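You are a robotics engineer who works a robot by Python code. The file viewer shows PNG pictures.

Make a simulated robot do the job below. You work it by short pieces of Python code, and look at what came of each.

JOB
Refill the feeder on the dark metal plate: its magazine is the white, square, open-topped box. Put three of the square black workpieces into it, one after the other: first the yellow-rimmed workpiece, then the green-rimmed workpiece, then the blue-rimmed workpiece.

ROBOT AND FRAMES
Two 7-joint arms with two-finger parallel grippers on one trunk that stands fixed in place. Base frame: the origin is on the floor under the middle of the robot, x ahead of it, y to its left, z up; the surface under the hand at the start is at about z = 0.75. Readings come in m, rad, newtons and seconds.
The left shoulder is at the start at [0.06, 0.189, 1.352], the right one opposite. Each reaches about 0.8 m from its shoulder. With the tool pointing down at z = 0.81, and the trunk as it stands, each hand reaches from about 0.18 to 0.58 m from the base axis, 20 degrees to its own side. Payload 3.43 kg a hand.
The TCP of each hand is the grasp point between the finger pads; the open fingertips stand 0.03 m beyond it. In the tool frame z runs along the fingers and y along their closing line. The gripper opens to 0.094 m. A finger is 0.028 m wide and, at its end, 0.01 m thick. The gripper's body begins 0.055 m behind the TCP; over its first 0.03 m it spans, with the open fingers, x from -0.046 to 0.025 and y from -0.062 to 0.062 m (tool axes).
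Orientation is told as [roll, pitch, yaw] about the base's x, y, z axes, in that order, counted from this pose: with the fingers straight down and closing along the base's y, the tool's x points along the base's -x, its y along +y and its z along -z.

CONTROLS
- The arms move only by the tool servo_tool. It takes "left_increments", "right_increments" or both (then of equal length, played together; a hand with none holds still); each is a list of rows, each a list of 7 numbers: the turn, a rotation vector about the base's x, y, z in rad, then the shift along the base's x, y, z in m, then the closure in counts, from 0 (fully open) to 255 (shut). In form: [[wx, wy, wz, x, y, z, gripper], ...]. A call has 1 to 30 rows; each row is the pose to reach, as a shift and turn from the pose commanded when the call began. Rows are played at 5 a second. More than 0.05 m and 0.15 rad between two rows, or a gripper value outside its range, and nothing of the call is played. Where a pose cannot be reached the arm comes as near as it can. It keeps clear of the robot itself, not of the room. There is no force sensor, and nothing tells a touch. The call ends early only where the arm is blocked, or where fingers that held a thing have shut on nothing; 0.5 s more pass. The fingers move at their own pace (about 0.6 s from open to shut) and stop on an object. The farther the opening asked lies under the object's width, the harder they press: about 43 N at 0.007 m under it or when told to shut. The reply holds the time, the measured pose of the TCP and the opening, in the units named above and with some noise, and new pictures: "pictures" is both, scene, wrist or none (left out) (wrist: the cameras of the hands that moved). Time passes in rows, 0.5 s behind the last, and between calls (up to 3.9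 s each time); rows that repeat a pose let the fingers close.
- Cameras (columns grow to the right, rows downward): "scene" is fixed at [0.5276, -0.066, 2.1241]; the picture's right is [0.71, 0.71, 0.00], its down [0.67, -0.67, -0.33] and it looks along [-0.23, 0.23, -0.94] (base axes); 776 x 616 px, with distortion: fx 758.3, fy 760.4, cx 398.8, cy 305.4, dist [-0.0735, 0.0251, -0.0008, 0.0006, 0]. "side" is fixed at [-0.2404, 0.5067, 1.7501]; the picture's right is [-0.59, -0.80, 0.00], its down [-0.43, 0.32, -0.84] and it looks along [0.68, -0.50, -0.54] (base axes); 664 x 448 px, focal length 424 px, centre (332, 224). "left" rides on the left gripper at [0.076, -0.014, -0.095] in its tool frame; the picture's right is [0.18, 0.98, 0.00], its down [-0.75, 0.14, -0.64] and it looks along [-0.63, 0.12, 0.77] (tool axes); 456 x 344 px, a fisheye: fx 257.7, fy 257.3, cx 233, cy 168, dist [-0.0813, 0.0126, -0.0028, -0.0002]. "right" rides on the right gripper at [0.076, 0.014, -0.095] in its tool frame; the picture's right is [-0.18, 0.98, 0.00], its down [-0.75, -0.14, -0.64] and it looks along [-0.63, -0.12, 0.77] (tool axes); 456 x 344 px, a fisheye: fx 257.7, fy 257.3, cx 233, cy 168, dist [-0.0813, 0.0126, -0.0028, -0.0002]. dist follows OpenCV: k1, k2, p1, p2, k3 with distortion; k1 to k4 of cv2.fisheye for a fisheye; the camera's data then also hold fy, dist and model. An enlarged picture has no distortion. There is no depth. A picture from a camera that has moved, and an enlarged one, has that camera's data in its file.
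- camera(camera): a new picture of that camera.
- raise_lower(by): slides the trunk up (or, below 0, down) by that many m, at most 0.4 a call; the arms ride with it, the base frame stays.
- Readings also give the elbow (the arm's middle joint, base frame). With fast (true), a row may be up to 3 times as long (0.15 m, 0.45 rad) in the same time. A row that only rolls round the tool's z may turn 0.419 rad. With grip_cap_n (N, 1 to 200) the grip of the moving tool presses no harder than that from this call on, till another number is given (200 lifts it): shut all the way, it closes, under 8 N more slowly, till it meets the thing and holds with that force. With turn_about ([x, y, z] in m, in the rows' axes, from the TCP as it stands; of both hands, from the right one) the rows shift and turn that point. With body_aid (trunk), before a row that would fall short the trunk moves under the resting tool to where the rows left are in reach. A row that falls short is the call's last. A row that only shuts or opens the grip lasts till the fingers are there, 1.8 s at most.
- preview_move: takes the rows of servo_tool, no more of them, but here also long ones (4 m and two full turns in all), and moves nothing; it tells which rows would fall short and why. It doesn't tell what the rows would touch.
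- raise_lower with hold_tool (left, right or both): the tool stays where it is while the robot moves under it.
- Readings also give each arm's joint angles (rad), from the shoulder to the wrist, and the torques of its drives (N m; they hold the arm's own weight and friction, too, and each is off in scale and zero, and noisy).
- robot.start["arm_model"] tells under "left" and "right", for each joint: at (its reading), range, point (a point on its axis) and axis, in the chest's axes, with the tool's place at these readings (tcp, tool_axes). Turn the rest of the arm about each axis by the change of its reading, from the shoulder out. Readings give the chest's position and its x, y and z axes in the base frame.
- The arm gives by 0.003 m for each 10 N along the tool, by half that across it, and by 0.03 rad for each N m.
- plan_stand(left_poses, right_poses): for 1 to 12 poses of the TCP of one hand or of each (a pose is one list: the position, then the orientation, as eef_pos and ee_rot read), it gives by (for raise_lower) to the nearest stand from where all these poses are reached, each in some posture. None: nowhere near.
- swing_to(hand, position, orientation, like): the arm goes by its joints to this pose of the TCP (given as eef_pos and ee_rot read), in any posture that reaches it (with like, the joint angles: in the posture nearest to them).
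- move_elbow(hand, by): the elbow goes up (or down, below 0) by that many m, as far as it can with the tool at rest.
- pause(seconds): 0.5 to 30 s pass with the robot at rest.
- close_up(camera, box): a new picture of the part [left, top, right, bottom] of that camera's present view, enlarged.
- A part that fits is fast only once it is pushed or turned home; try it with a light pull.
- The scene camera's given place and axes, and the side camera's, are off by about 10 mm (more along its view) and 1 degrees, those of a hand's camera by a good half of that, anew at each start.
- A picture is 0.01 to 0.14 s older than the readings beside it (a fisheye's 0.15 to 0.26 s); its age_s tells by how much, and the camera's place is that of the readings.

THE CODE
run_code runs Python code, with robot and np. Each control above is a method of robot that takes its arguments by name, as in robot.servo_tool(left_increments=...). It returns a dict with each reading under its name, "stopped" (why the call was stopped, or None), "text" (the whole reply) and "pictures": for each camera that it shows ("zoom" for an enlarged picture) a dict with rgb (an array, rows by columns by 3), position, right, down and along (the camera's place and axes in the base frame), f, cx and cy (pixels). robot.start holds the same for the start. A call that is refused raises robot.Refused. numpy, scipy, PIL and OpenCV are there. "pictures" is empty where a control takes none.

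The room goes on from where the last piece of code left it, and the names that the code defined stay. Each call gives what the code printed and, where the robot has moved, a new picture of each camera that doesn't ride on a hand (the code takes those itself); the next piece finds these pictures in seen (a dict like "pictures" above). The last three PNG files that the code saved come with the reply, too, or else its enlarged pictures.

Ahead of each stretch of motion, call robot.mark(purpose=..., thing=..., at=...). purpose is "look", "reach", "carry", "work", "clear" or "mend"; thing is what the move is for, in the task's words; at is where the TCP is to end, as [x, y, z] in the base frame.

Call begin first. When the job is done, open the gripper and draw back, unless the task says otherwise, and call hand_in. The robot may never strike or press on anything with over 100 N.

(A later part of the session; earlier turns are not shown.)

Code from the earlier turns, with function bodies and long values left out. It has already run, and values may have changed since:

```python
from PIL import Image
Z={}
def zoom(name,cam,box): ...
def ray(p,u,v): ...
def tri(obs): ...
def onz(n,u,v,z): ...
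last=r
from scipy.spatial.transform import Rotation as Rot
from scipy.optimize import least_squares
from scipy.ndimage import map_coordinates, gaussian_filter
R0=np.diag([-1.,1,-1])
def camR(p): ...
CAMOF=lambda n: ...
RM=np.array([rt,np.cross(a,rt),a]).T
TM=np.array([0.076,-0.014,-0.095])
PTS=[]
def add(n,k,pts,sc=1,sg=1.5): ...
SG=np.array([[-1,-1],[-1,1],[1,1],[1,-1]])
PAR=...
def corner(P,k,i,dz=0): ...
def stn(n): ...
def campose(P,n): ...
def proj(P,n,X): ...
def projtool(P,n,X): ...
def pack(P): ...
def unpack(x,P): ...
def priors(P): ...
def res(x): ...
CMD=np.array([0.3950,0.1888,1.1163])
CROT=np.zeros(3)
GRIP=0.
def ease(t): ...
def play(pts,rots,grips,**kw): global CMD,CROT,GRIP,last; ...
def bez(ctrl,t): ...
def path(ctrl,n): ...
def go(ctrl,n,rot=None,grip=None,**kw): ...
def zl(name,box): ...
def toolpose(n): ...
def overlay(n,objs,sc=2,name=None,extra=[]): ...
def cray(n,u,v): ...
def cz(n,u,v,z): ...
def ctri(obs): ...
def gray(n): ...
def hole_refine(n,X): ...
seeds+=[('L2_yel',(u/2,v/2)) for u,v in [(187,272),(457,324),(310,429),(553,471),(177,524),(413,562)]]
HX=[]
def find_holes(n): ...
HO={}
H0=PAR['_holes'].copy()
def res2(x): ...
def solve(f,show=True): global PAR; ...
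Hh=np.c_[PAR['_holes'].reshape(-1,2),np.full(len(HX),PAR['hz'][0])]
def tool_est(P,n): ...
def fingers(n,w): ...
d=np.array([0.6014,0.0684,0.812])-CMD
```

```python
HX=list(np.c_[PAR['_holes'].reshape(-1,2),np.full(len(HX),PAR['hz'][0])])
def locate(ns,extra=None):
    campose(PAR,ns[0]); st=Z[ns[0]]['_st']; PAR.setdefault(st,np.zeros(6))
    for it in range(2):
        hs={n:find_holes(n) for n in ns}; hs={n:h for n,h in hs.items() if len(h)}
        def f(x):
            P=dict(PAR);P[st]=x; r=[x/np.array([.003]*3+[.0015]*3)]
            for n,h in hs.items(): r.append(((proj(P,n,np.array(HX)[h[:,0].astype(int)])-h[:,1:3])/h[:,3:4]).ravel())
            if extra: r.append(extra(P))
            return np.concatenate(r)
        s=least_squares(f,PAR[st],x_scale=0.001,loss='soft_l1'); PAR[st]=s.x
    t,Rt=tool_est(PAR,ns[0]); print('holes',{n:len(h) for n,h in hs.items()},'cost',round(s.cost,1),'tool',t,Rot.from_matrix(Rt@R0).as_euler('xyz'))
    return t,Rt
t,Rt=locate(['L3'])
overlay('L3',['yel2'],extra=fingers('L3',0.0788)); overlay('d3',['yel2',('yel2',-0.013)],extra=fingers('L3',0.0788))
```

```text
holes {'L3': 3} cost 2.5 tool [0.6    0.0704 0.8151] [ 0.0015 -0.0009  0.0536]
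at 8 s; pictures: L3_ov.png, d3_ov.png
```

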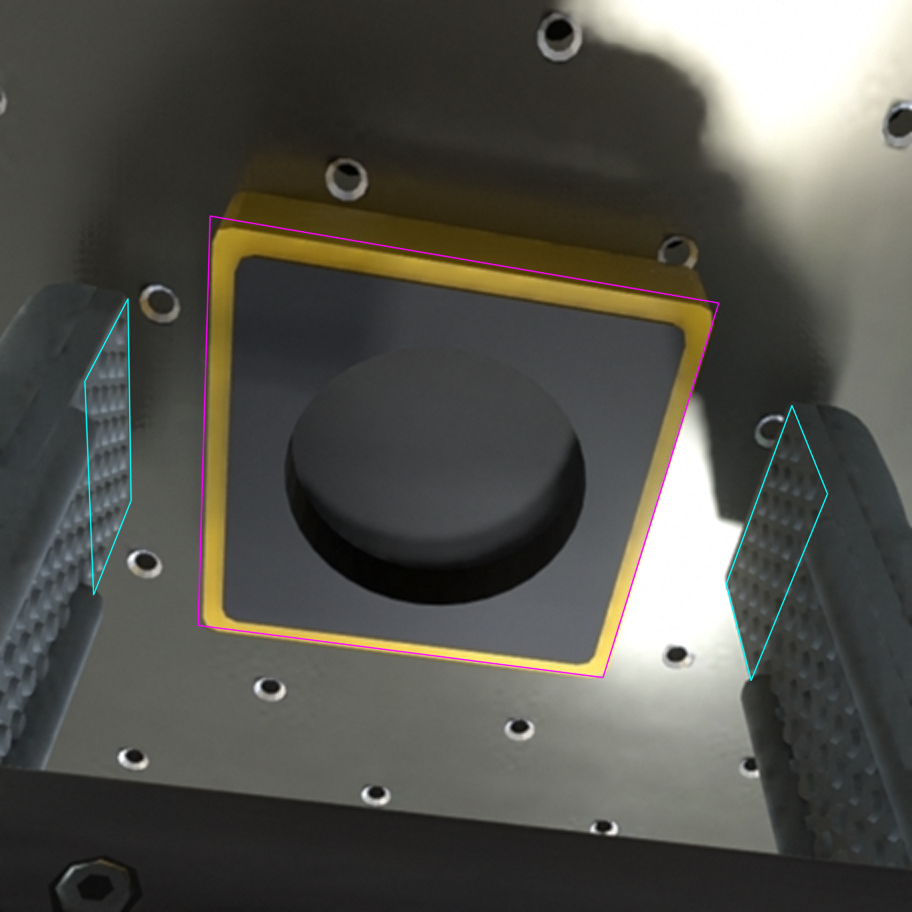

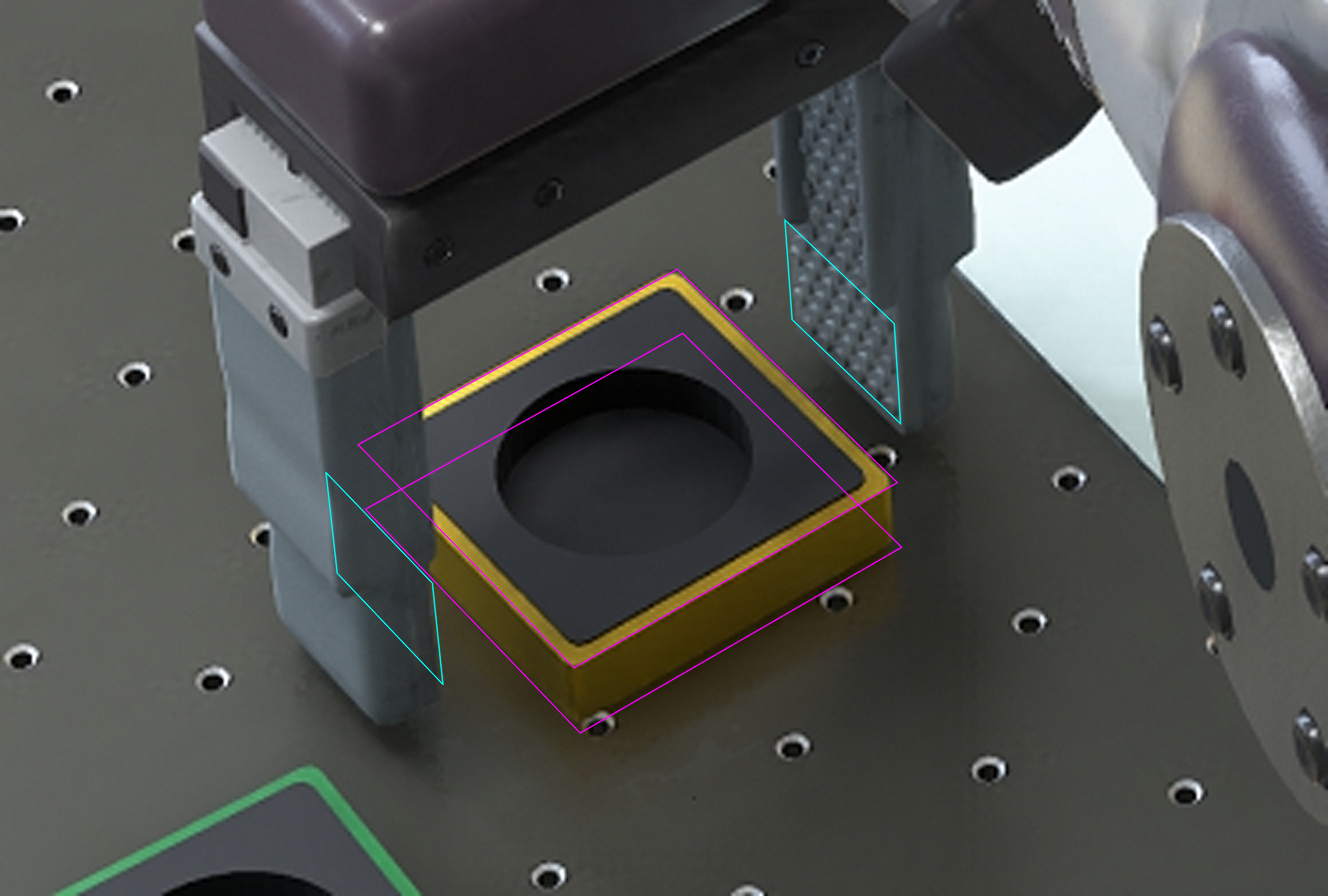

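```python
hz=PAR['hz'][0]
def add_holes(n,qs,sc=1):
    c=0
    for q in qs:
        X=cz(n,q[0]/sc,q[1]/sc,hz)
        if all(np.linalg.norm(X-h)>0.006 for h in HX):
            h=hole_refine(n,X)
            if h is not None: HX.append(cz(n,*h[0],hz)); c+=1
    print('added',c)
add_holes('s2',[(281,585),(338,584),(396,583),(453,583),(511,582),(569,582),(627,581),(220,524),(277,524),(449,522),(506,521),(563,521),(621,520),(679,519),(162,465),(47,408),(103,408)])
zl('L3b',[110,20,350,200]); print(toolpose('L3b'))
t,Rt=locate(['L3b'])
zl('L3c',[140,70,310,190]);campose(PAR,'L3c');print(Z['L3c']['_st'],Z['L3b']['_st'])
overlay('L3c',['yel2'],extra=fingers('L3c',0.0788))
```

```text
added 14
L3b 1.44 times; it has an f, cx and cy of its own 369.8 235.1 343.9
(array([0.6006, 0.0708, 0.8151]), array([ 0.0018, -0.0012,  0.0486]))
holes {'L3b': 17} cost 8.8 tool [0.5991 0.07   0.8161] [0.0022 0.0005 0.0501]
L3c 2.39 times; it has an f, cx and cy of its own 615.1 251.6 332.7
st_[0.5253 0.0529 0.91  ] st_[0.5253 0.0529 0.91  ]
at 8 s; pictures: L3b.png, L3c.png, L3c_ov.png
```

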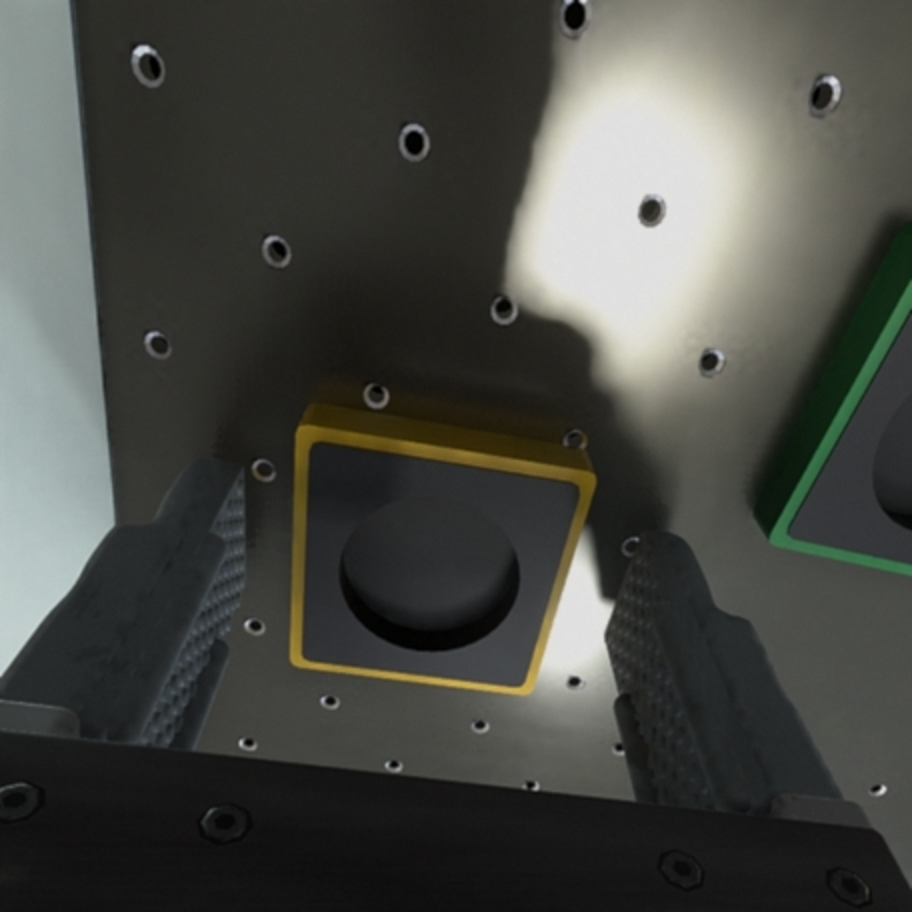

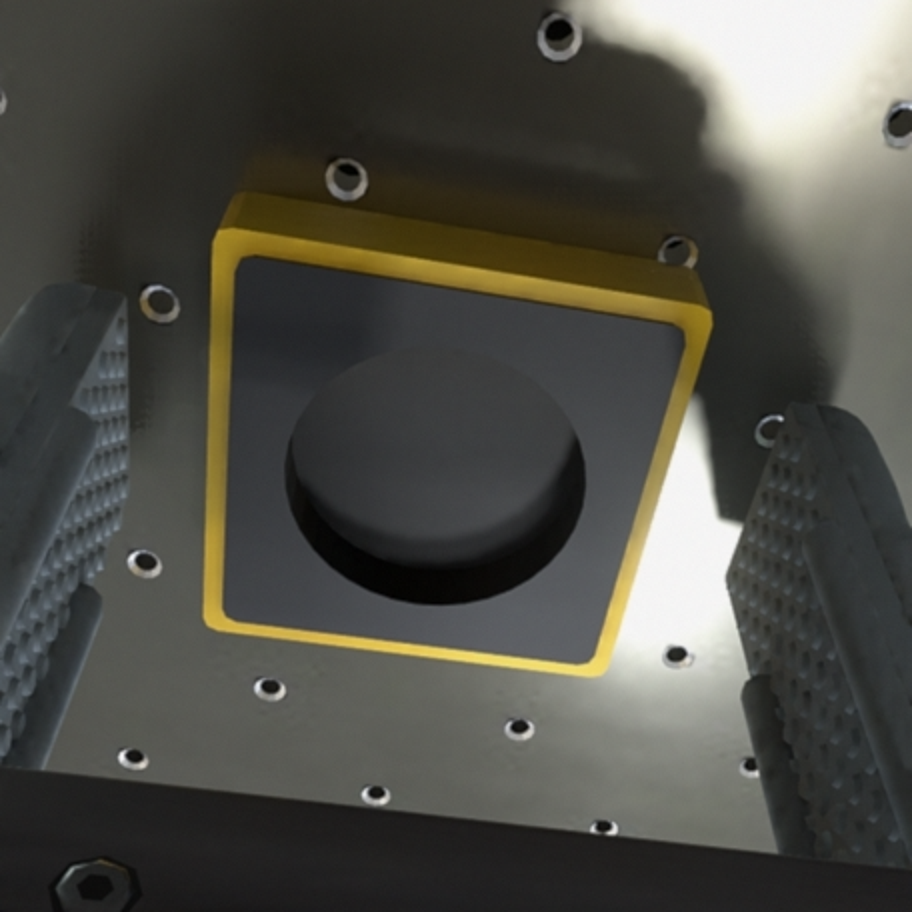

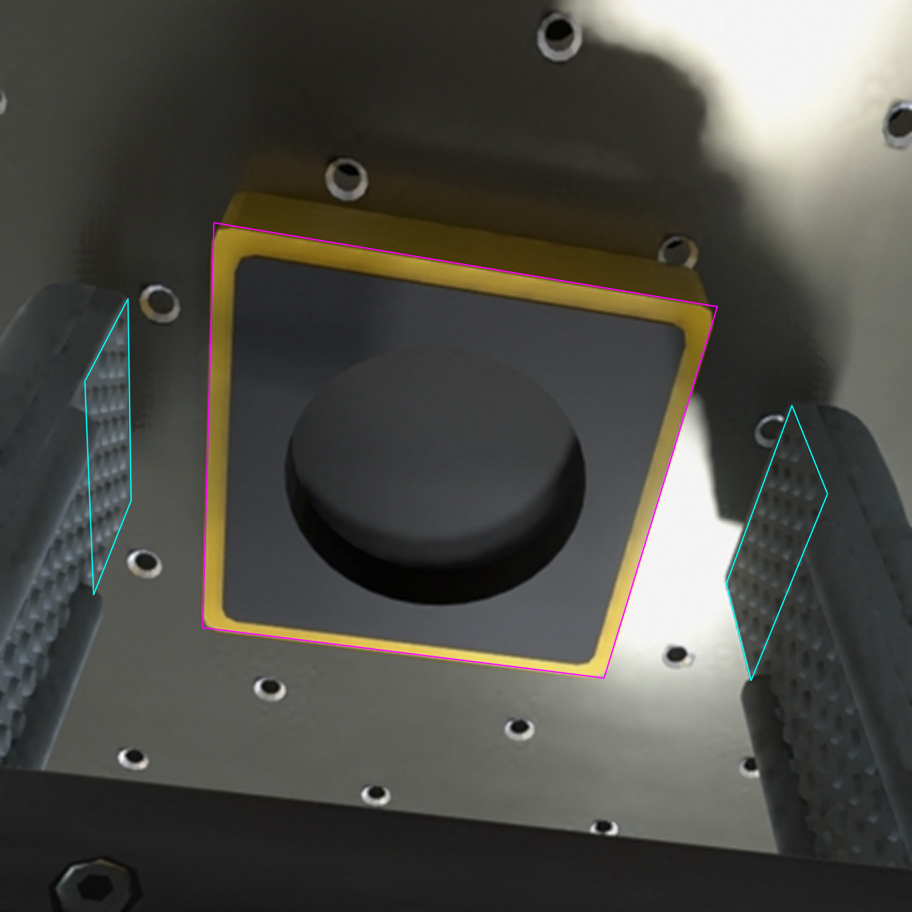

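```python
def ease(t): return t**3*(10-15*t+6*t*t)
p=CMD+[0.0012,-0.0013,-0.0012]
robot.mark(purpose='reach',thing='yellow-rimmed workpiece',at=p.tolist())
play([p,p],[CROT,CROT],[60,255],grip_cap_n=20)
zl('L4b',[110,20,350,200]); t,Rt=locate(['L4b'])
zl('L4',[160,80,290,180]);zoom('d4','side',[268,298,313,340])
w=last['left_grip_width']
overlay('L4',['yel2'],extra=fingers('L4',w)); overlay('d4',['yel2',('yel2',-0.013)],extra=fingers('L4',w))
```

```text
stopped None cmd [0.6022 0.0672 0.812 ] [0.    0.    0.051] 
 pos [0.6003, 0.0678, 0.8122] rot [-0.001, 0.004, 0.048] grip 0.0555 
 q [-0.22, 1.461, -0.058, 0.845, 0.002, 0.894, 0.267] tau [0.95, -17.19, -10.99, -4.12, 0.01, -0.05, -0.18] chest [0.0015, -0.0009, 1.1517]
L4b 1.44 times; it has an f, cx and cy of its own 369.8 235.1 343.9
holes {'L4b': 12} cost 6.1 tool [0.6004 0.0686 0.8137] [0.0005 0.0021 0.0494]
L4 3.24 times; it has an f, cx and cy of its own 833.7 257.6 363.2
d4 10.67 times; it has an f, cx and cy of its own 4518.7 774.7 -789.3
at 10 s; pictures: scene, side, d4.png, L4_ov.png, d4_ov.png
```

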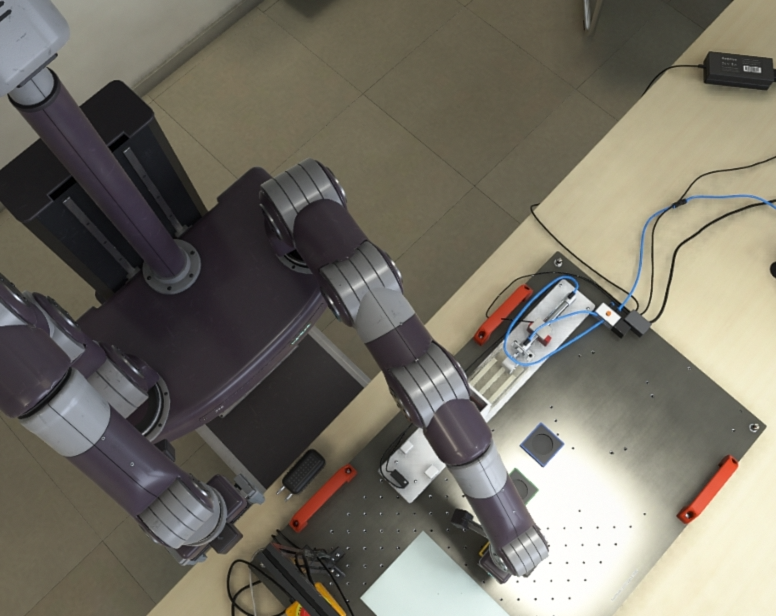

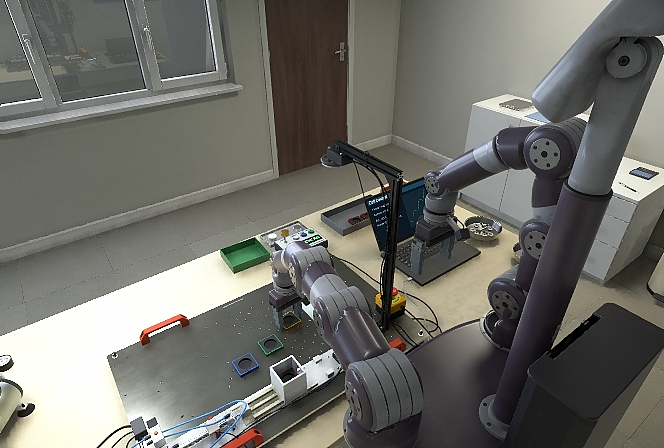

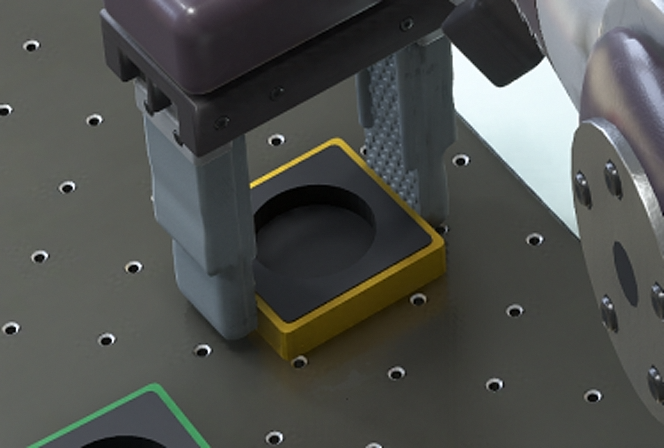

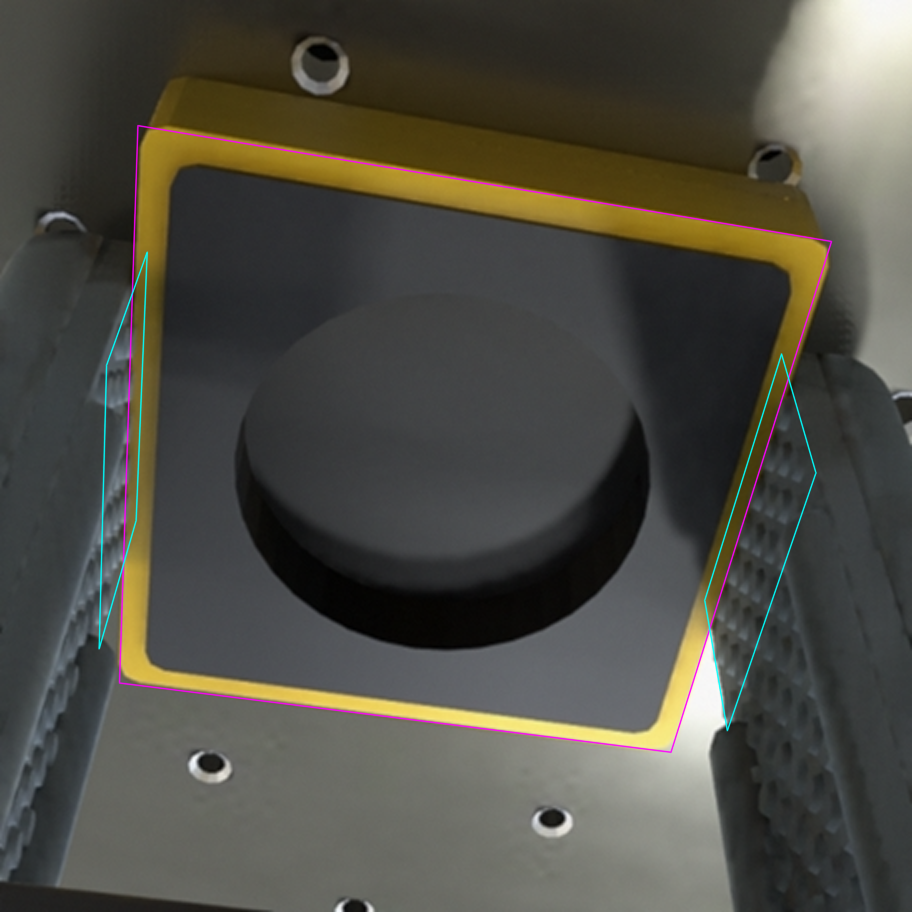

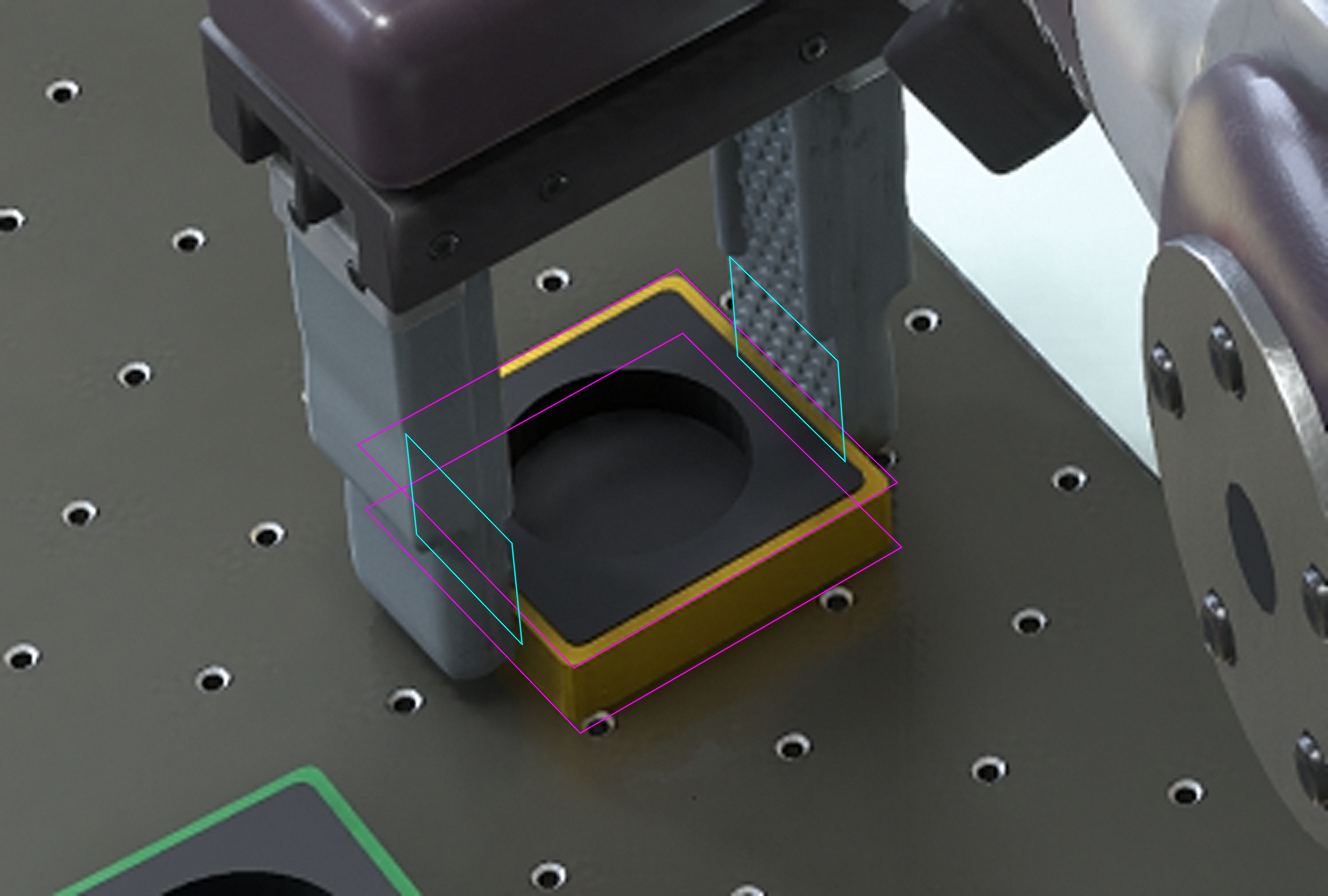

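```python
def preview(ctrl,n,rot=None):
    rot=CROT if rot is None else np.array(rot,float)
    pts=path(ctrl,n); rows=[[*((rot-CROT)*ease((i+1)/n)),*(p-CMD),GRIP] for i,p in enumerate(pts)]
    print(np.array(pts)); print('max step',np.linalg.norm(np.diff([CMD]+pts,axis=0),axis=1).max())
    t=robot.preview_move(left_increments=[[float(v) for v in r] for r in rows])['text']; print(t); return t.startswith('every row')
ctrl=[[0.595,0.067,0.93],[0.395,0.19,0.975],[0.3917,0.192,0.903]]
if preview(ctrl,14,[0,0,-0.002]):
    robot.mark(purpose='carry',thing='yellow-rimmed workpiece',at=[0.3917,0.192,0.892])
    go(ctrl,14,rot=[0,0,-0.002])
    zl('L5b',[90,0,370,200]); print(toolpose('L5b')); t,Rt=locate(['L5b'])
    zl('L5',[150,60,300,180]); zoom('d5','side',[260,338,315,390])
```

```text
[[0.6021 0.0672 0.813 ]
 [0.6015 0.0674 0.8194]
 [0.5985 0.0686 0.8338]
 [0.5897 0.0732 0.8556]
 [0.5719 0.0833 0.8807]
 [0.5452 0.099  0.904 ]
 [0.5126 0.1185 0.9222]
 [0.4778 0.1395 0.9337]
 [0.4449 0.1595 0.9376]
 [0.4174 0.1762 0.9337]
 [0.3995 0.1872 0.9226]
 [0.3928 0.1913 0.9103]
 [0.3918 0.192  0.904 ]
 [0.3917 0.192  0.903 ]]
max step 0.04216613725704541
every row is in reach
stopped None cmd [0.3917 0.192  0.903 ] [ 0.     0.    -0.002] 
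 pos [0.3916, 0.1922, 0.9033] rot [0.0, -0.001, 0.002] grip 0.0555 
 q [0.01, 0.545, 0.342, 1.995, -0.002, 0.257, -0.005] tau [0.55, -11.16, -7.73, -1.98, -0.07, -0.05, -0.11] chest [0.0009, -0.0004, 1.1517]
L5b 1.09 times; it has an f, cx and cy of its own 280.9 234.9 345.8
(array([0.3929, 0.1939, 0.9033]), array([ 0.0001, -0.0022,  0.0023]))
holes {'L5b': 11} cost 1.7 tool [0.3937 0.1923 0.9049] [-0.0017 -0.0043  0.0017]
L5 2.70 times; it has an f, cx and cy of its own 694.8 254.1 376.6
d5 8.62 times; it has an f, cx and cy of its own 3649.7 715.4 -982.2
at 13 s; pictures: scene, side, L5b.png, L5.png, d5.png
```

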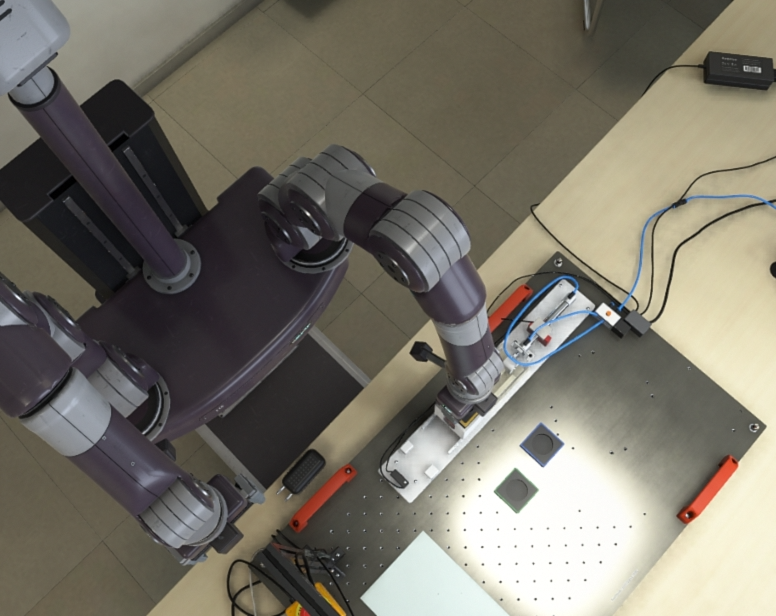

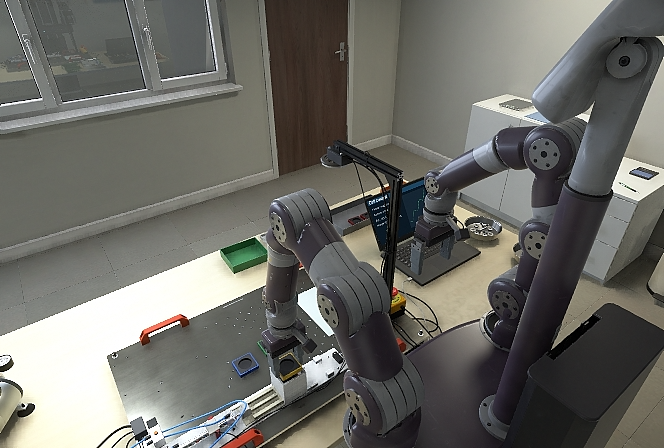

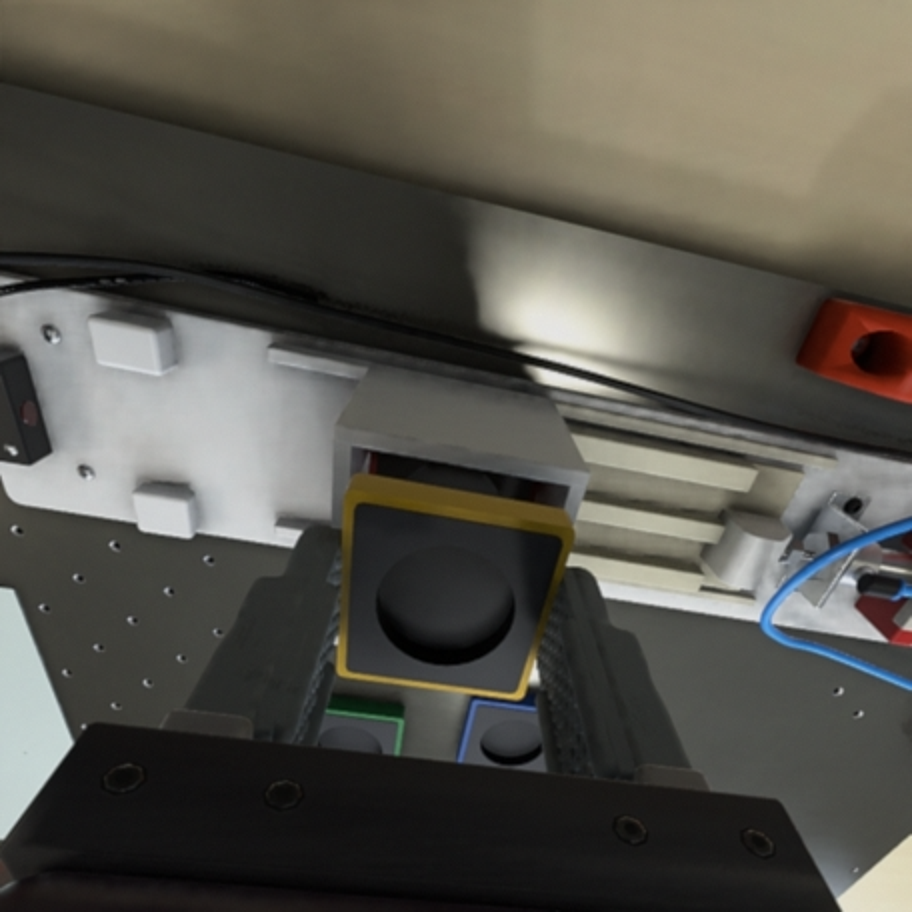

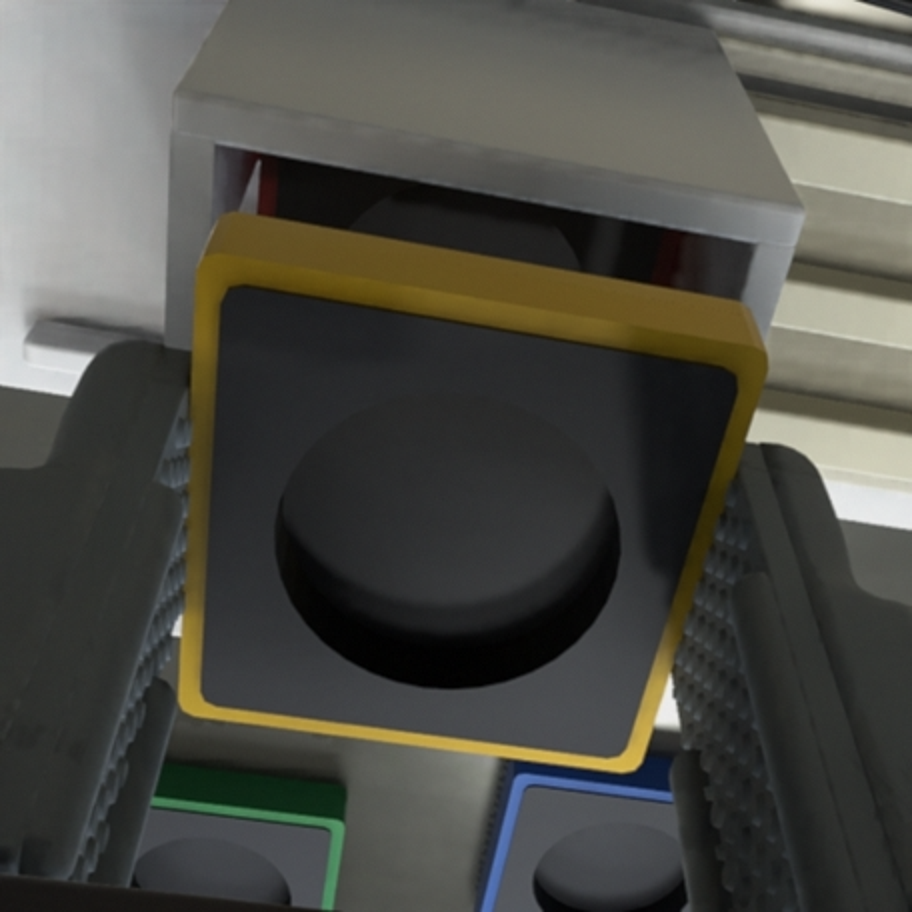

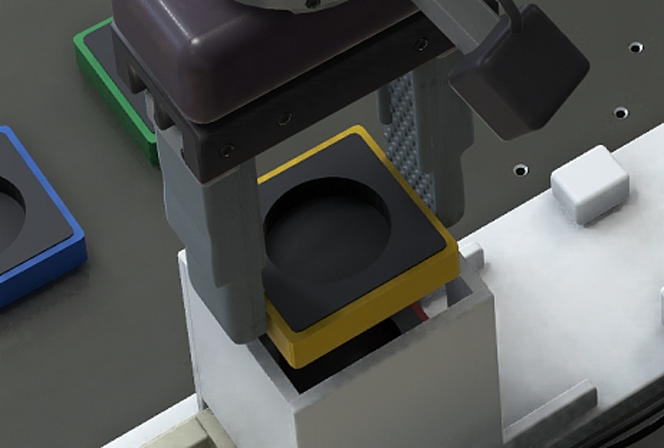

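```python
def magextra(n,obs):
    def f(P): return np.concatenate([(proj(P,n,corner(P,k,i))-np.array(q)/2)/0.8 for k,i,q in obs])
    return f
t,Rt=locate(['L5b'],magextra('L5',[('magi',0,(215,144)),('magi',1,(754,243)),('mag',0,(172,92)),('mag',1,(806,209))]))
def piece_in_tool(n,q,sc=2):
    w=PAR['dim'][0]
    def pts(x): return x[:3]+(np.c_[SG*w/2,np.zeros(4)]@R0.T)@Rot.from_rotvec(x[3:]).as_matrix().T
    s=least_squares(lambda x:np.r_[(projtool(PAR,n,pts(x))-np.array(q)/sc).ravel(),x[3:]/0.03],[0,0,0.024,0,0,0],x_scale=0.001)
    print('piece in tool',s.x,'res',np.round(s.fun[:8],1)); return s.x,pts(s.x)
piece_in_tool('L4',[(141,123),(835,241),(672,752),(120,682)])
x5,Q5=piece_in_tool('L5',[(197,251),(773,349),(638,774),(179,715)])
Wp=t+Q5@Rt.T; print('piece top world',Wp.mean(0),'yaw',np.arctan2(*(Wp[2]+Wp[3]-Wp[0]-Wp[1])[[1,0]]),'mag',PAR['mag'],PAR['dim'])
Wm=Wp.copy();Wm[:,2]=PAR['dim'][4]
overlay('L5',['mag','magi'],extra=[Wp,Wp-[0,0,0.013],Wm]); overlay('d5',['mag','magi'],extra=[Wp,Wp-[0,0,0.013]])
zoom('s5','scene',[425,380,500,445]); overlay('s5',['mag','magi'],sc=1,extra=[Wp])
import os
for f in ('L5_ov.png','d5_ov.png','s5_ov.png'): Image.open(f).copy().save(f)
```

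```text
holes {'L5b': 11} cost 4.4 tool [0.3934 0.1927 0.9068] [ 0.001  -0.0013  0.0005]
piece in tool [-0.0008 -0.0001  0.0239  0.0022 -0.0025  0.0005] res [-0.   0.1  0.  -0.   0.   0.  -0.  -0.1]
piece in tool [-0.001  -0.0002  0.0244  0.0007 -0.0031  0.0007] res [-0.1 -0.1  0.   0.  -0.1 -0.   0.1  0. ]
piece top world [0.3945 0.1926 0.8824] yaw -0.00014180332246992172 mag [ 0.3927  0.192  -0.0021] [0.0556 0.0665 0.0579 0.7897 0.8614]
s5 9.43 times; it has an f, cx and cy of its own 7150.7 -214.9 -702.6
at 13 s; pictures: L5_ov.png, d5_ov.png, s5_ov.png
```

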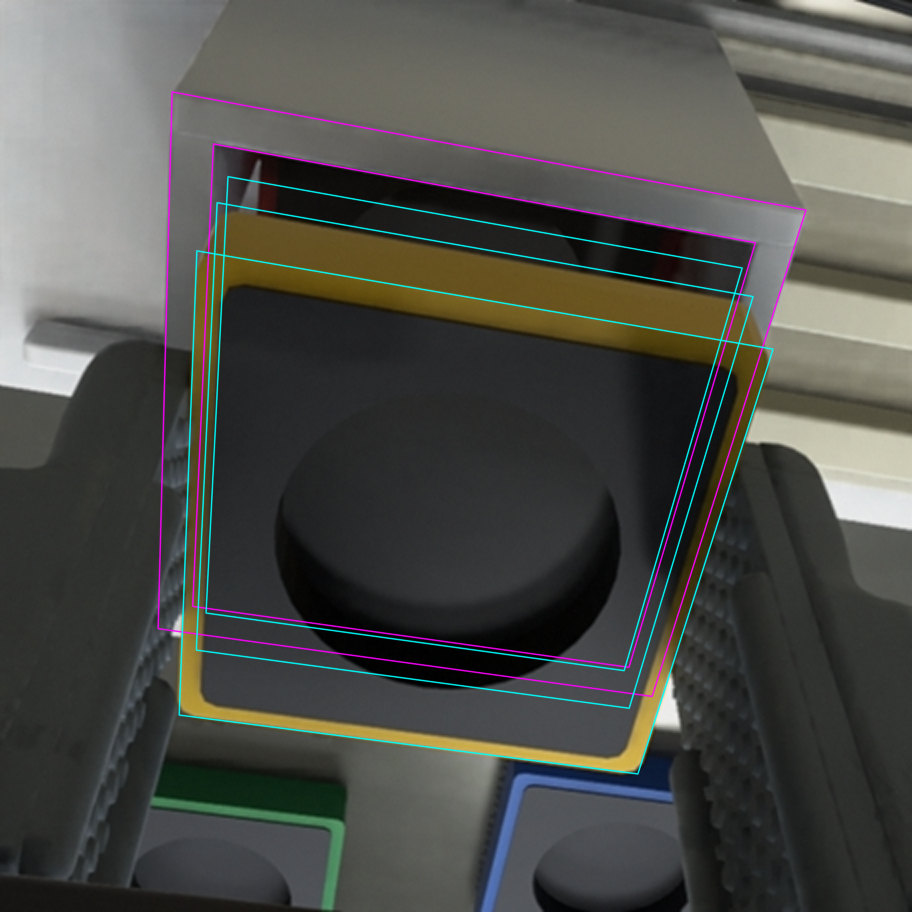

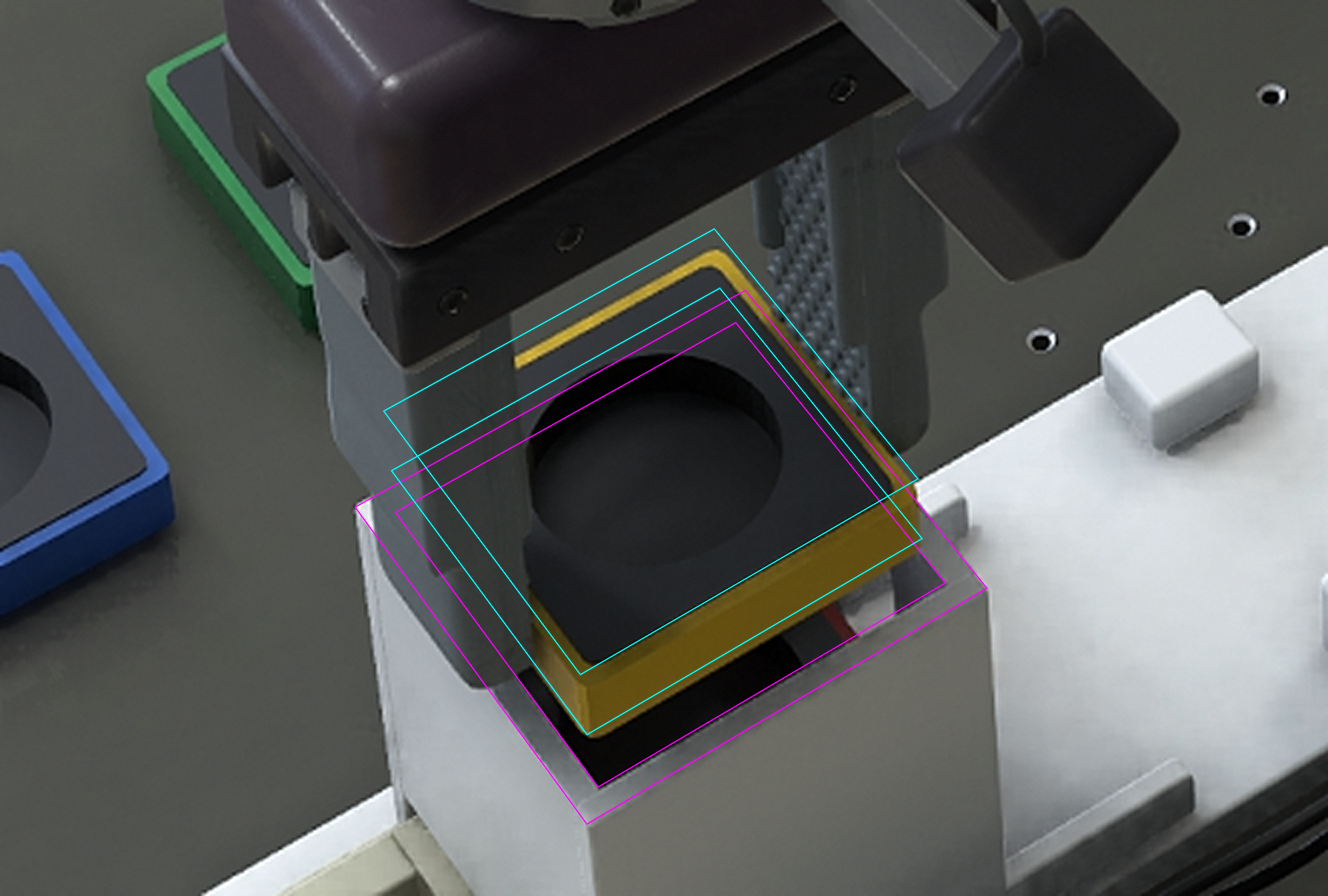

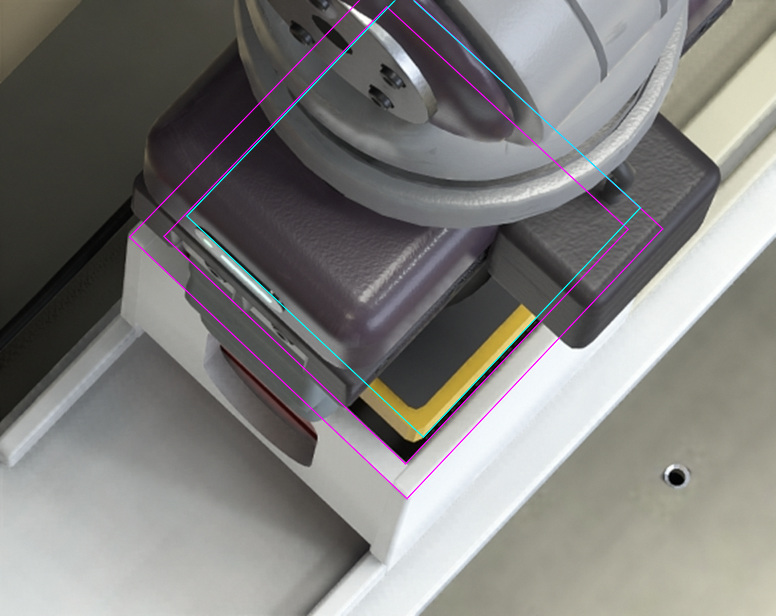

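```python
def chroma(n,col):
    a=Z[n]['rgb'].astype(float); r,g,b=a[...,0],a[...,1],a[...,2]
    return {'y':(r+g)/2-b,'g':g-(r+b)/2,'b':b-(r+g)/2}[col]
def sq(x,w,dz=0):
    c,s=np.cos(x[3]),np.sin(x[3]); q=SG*w/2
    return np.c_[x[0]+c*q[:,0]-s*q[:,1],x[1]+s*q[:,0]+c*q[:,1],np.full(4,x[2]+dz)]
def sil_points(n,x,col,th=0.0125,rng=0.003):
    w=PAR['dim'][0]; ch=gaussian_filter(chroma(n,col),0.7); o,_=campose(PAR,n); H,W=ch.shape; out=[]
    cen=proj(PAR,n,[x[0],x[1],x[2]-th/2]); pm=Z[n]['f']/np.linalg.norm(o-x[:3])
    for i in range(4):
        j=(i+1)%4; T=sq(x,w); nrm=(T[i]+T[j])/2-x[:3]
        dz=-th if nrm@(o-T[i])>0 else 0
        E=proj(PAR,n,sq(x,w,dz)[[i,j]]); d=E[1]-E[0]; nn=np.array([d[1],-d[0]])/np.linalg.norm(d)
        if nn@(E.mean(0)-cen)<0: nn=-nn
        s=np.arange(-rng*pm,rng*pm,0.25)
        for a in np.linspace(0.08,0.92,30):
            c=E[0]+a*d; U=c[0]+s*nn[0];V=c[1]+s*nn[1]
            if U.min()<1 or V.min()<1 or U.max()>W-1 or V.max()>H-1: continue
            pr=map_coordinates(ch,[V-0.5,U-0.5],order=1); bg=pr[-8:].mean()
            if pr.max()-bg<18: continue
            k=np.where(pr>bg+12)[0][-1]; hi=pr[max(0,k-16):k+1].max(); k=np.where(pr>(hi+bg)/2)[0][-1]
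            out.append((i,dz,U[k]+nn[0]*0.125,V[k]+nn[1]*0.125))
    return out
def fit_piece(ns,x0,col,fixz=None):
    x=np.array(x0,float); w=PAR['dim'][0]
    for it in range(2):
        S={n:sil_points(n,x,col) for n in ns}
        def f(y):
            r=[]
            for n,L in S.items():
                for i in range(4):
                    Li=[l for l in L if l[0]==i]
                    if not Li: continue
                    E=proj(PAR,n,sq(y,w+y[4],Li[0][1])[[i,(i+1)%4]]); d=E[1]-E[0]; nn=np.array([d[1],-d[0]])/np.linalg.norm(d)
                    r+=list((np.array([l[2:] for l in Li])-E[0])@nn)
            r+=list((y[:4]-x0)/np.array([.003,.003,.003,.02])); r.append(y[4]/0.0002)
            if fixz: r.append((y[2]-fixz)/1e-5)
            return np.array(r)
        s=least_squares(f,np.r_[x,0],x_scale=0.001,loss='cauchy',f_scale=0.7); x=s.x[:4]
    print('fit',s.x,{n:[sum(l[0]==i for l in L) for i in range(4)] for n,L in S.items()},'med res',np.round(np.median(abs(s.fun)),2)); return x
for k,c in (('yel','y'),('grn','g'),('blu','b')):
    print(k,PAR[k]); fit_piece(['s0','d0'],[*PAR[k][:2],0.7897,PAR[k][2]],c)
print(PAR['yel2']); fit_piece(['s2','d3'],[*PAR['yel2'][:2],0.7897,PAR['yel2'][2]],'y')
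x=fit_piece(['s5','d5'],[0.3935,0.1926,0.881,0],'y')
print(ctri([('s_mag',377,127),('L1_mag',0,0)]) if 0 else '', ctri([('d_mag',347,152),('L1_mag',221/2,636/2)]))
```

```text
yel [ 0.5306  0.0708 -0.0031]
fit [ 0.5309  0.0711  0.7907 -0.0021 -0.0004] {'s0': [30, 30, 30, 30], 'd0': [30, 30, 30, 30]} med res 0.21
grn [0.5509 0.1601 0.0005]
fit [ 0.5512  0.1605  0.7908 -0.001  -0.0007] {'s0': [8, 28, 30, 29], 'd0': [3, 28, 30, 30]} med res 0.2
blu [0.5312 0.2497 0.0009]
fit [ 0.5314  0.2501  0.7907 -0.0038 -0.0003] {'s0': [30, 30, 30, 30], 'd0': [30, 30, 30, 30]} med res 0.21
[0.6014 0.0684 0.0522]
fit [ 0.6016  0.0687  0.7902  0.0512 -0.0006] {'s2': [14, 21, 30, 30], 'd3': [30, 20, 26, 30]} med res 0.22
fit [ 0.3937  0.1926  0.8802 -0.0044 -0.0006] {'s5': [0, 0, 18, 6], 'd5': [30, 10, 20, 30]} med res 0.16
 (array([0.4212, 0.1642, 0.8222]), [0.2, 0.2])
at 13 s; pictures: none, as the robot has not moved
```

```python
p=CMD+[-0.0007,-0.0003,-0.0113]
robot.mark(purpose='carry',thing='yellow-rimmed workpiece',at=p.tolist())
go([CMD+[-0.0009,-0.0004,-0.001],p],5)
def look(tag,x0,col):
    zoom('d'+tag,'side',[260,338,315,390]); zoom('s'+tag,'scene',[425,380,500,445]); zl('L'+tag,[150,60,300,180])
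    return fit_piece(['s'+tag,'d'+tag],x0,col)
look('6',[0.393,0.1923,0.869,0],'y')
```

```text
stopped None cmd [0.391  0.1917 0.8917] [ 0.     0.    -0.002] 
 pos [0.3905, 0.1926, 0.893] rot [0.0, -0.001, 0.002] grip 0.0555 
 q [0.012, 0.567, 0.354, 1.986, 0.003, 0.23, -0.014] tau [0.98, -10.99, -7.89, -1.55, 0.04, 0.11, -0.17] chest [0.0011, -0.0006, 1.1508]
d6 8.62 times; it has an f, cx and cy of its own 3649.7 715.4 -982.2
s6 9.43 times; it has an f, cx and cy of its own 7150.7 -214.9 -702.6
L6 2.70 times; it has an f, cx and cy of its own 694.8 254.1 376.6
fit [ 0.3947  0.1917  0.8681 -0.0025 -0.0011] {'s6': [0, 0, 19, 7], 'd6': [30, 10, 20, 30]} med res 0.26
at 14 s; pictures: scene, side, d6.png, s6.png, L6.png
```

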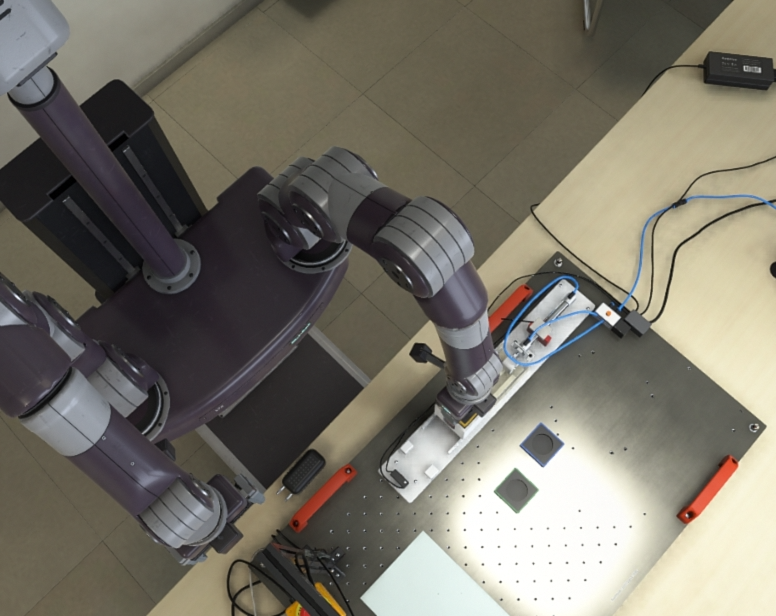

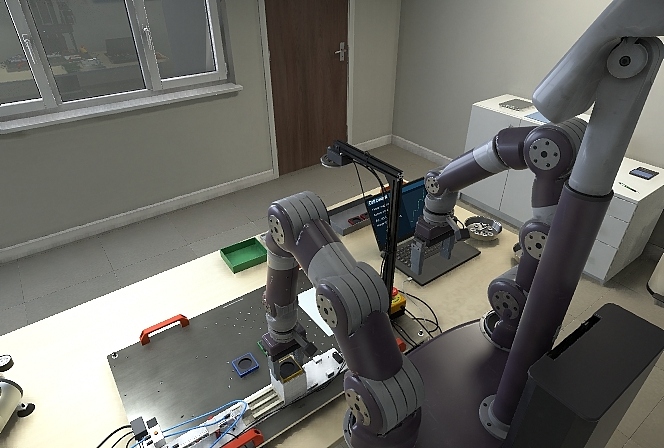

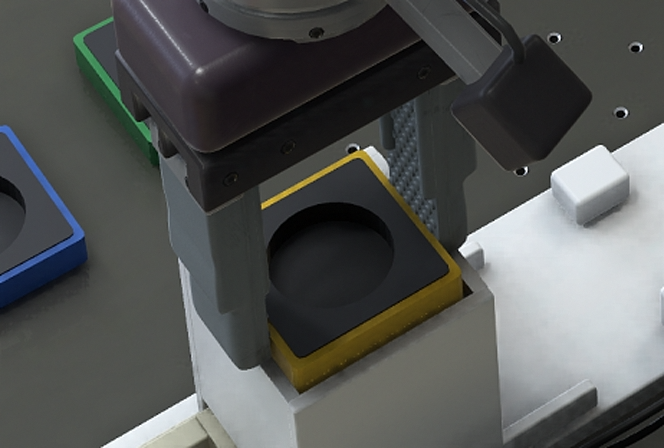

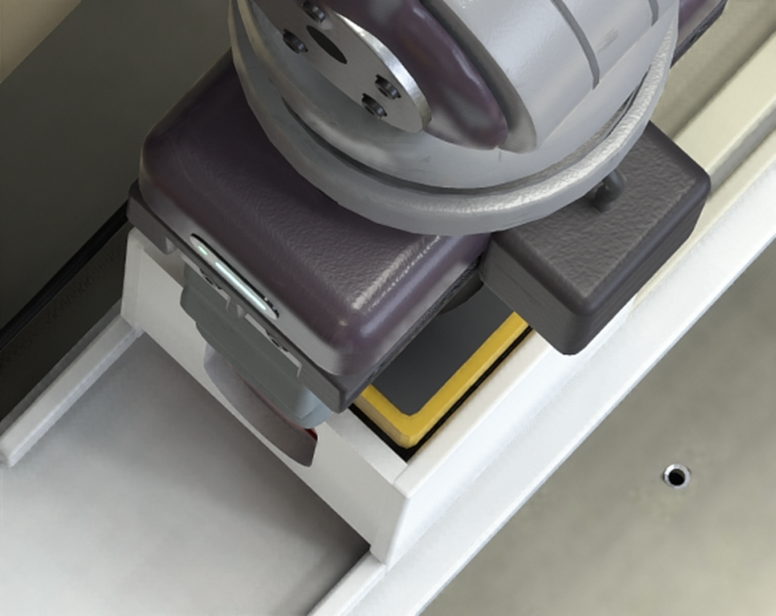

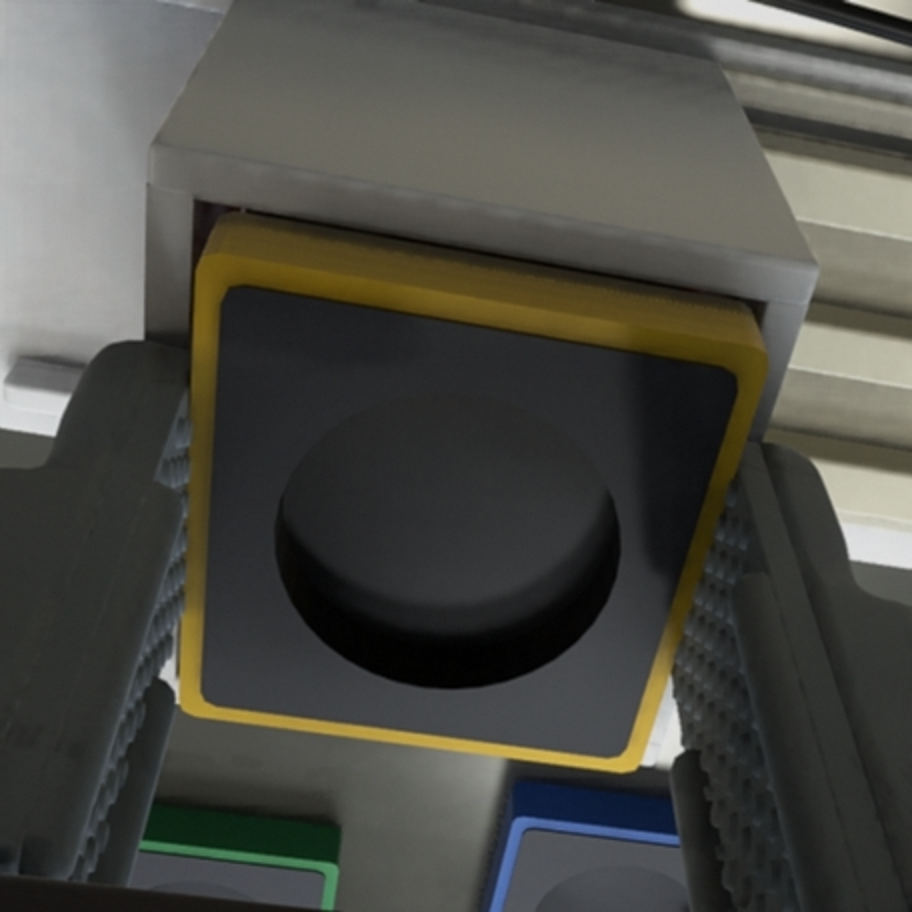

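```python
INS=CMD.copy()
robot.mark(purpose='clear',thing='yellow-rimmed workpiece',at=CMD.tolist())
play([CMD],[CROT],[40])
zl('L7',[150,60,300,180]); zoom('d7','side',[260,338,315,390]); zoom('s7','scene',[420,380,580,525])
zoom_=robot.close_up(camera='side',box=[215,310,345,415]); Z['d7b']=zoom_['pictures']['zoom']
for k,c in (('grn','g'),('blu','b')): fit_piece(['s7'],[*PAR[k][:2],0.7907,PAR[k][2]],c,fixz=0.7907)
```

```text
stopped None cmd [0.391  0.1917 0.8917] [ 0.     0.    -0.002] 
 pos [0.3894, 0.1928, 0.8911] rot [-0.001, 0.0, -0.001] grip 0.0791 
 q [0.012, 0.569, 0.356, 1.986, 0.01, 0.229, -0.024] tau [0.81, -10.84, -8.3, -2.2, -0.09, -0.04, -0.09] chest [0.0013, -0.0004, 1.1507]
L7 2.70 times; it has an f, cx and cy of its own 694.8 254.1 376.6
d7 8.62 times; it has an f, cx and cy of its own 3649.7 715.4 -982.2
s7 4.19 times; it has an f, cx and cy of its own 3179.0 -40.2 -312.4
fit [ 0.5511  0.1604  0.7907 -0.0031 -0.0003] {'s7': [30, 30, 30, 30]} med res 0.22
fit [ 0.5314  0.2496  0.7907 -0.0033  0.0002] {'s7': [30, 30, 30, 30]} med res 0.21
at 15 s; pictures: scene, side, L7.png, d7.png, s7.png
```

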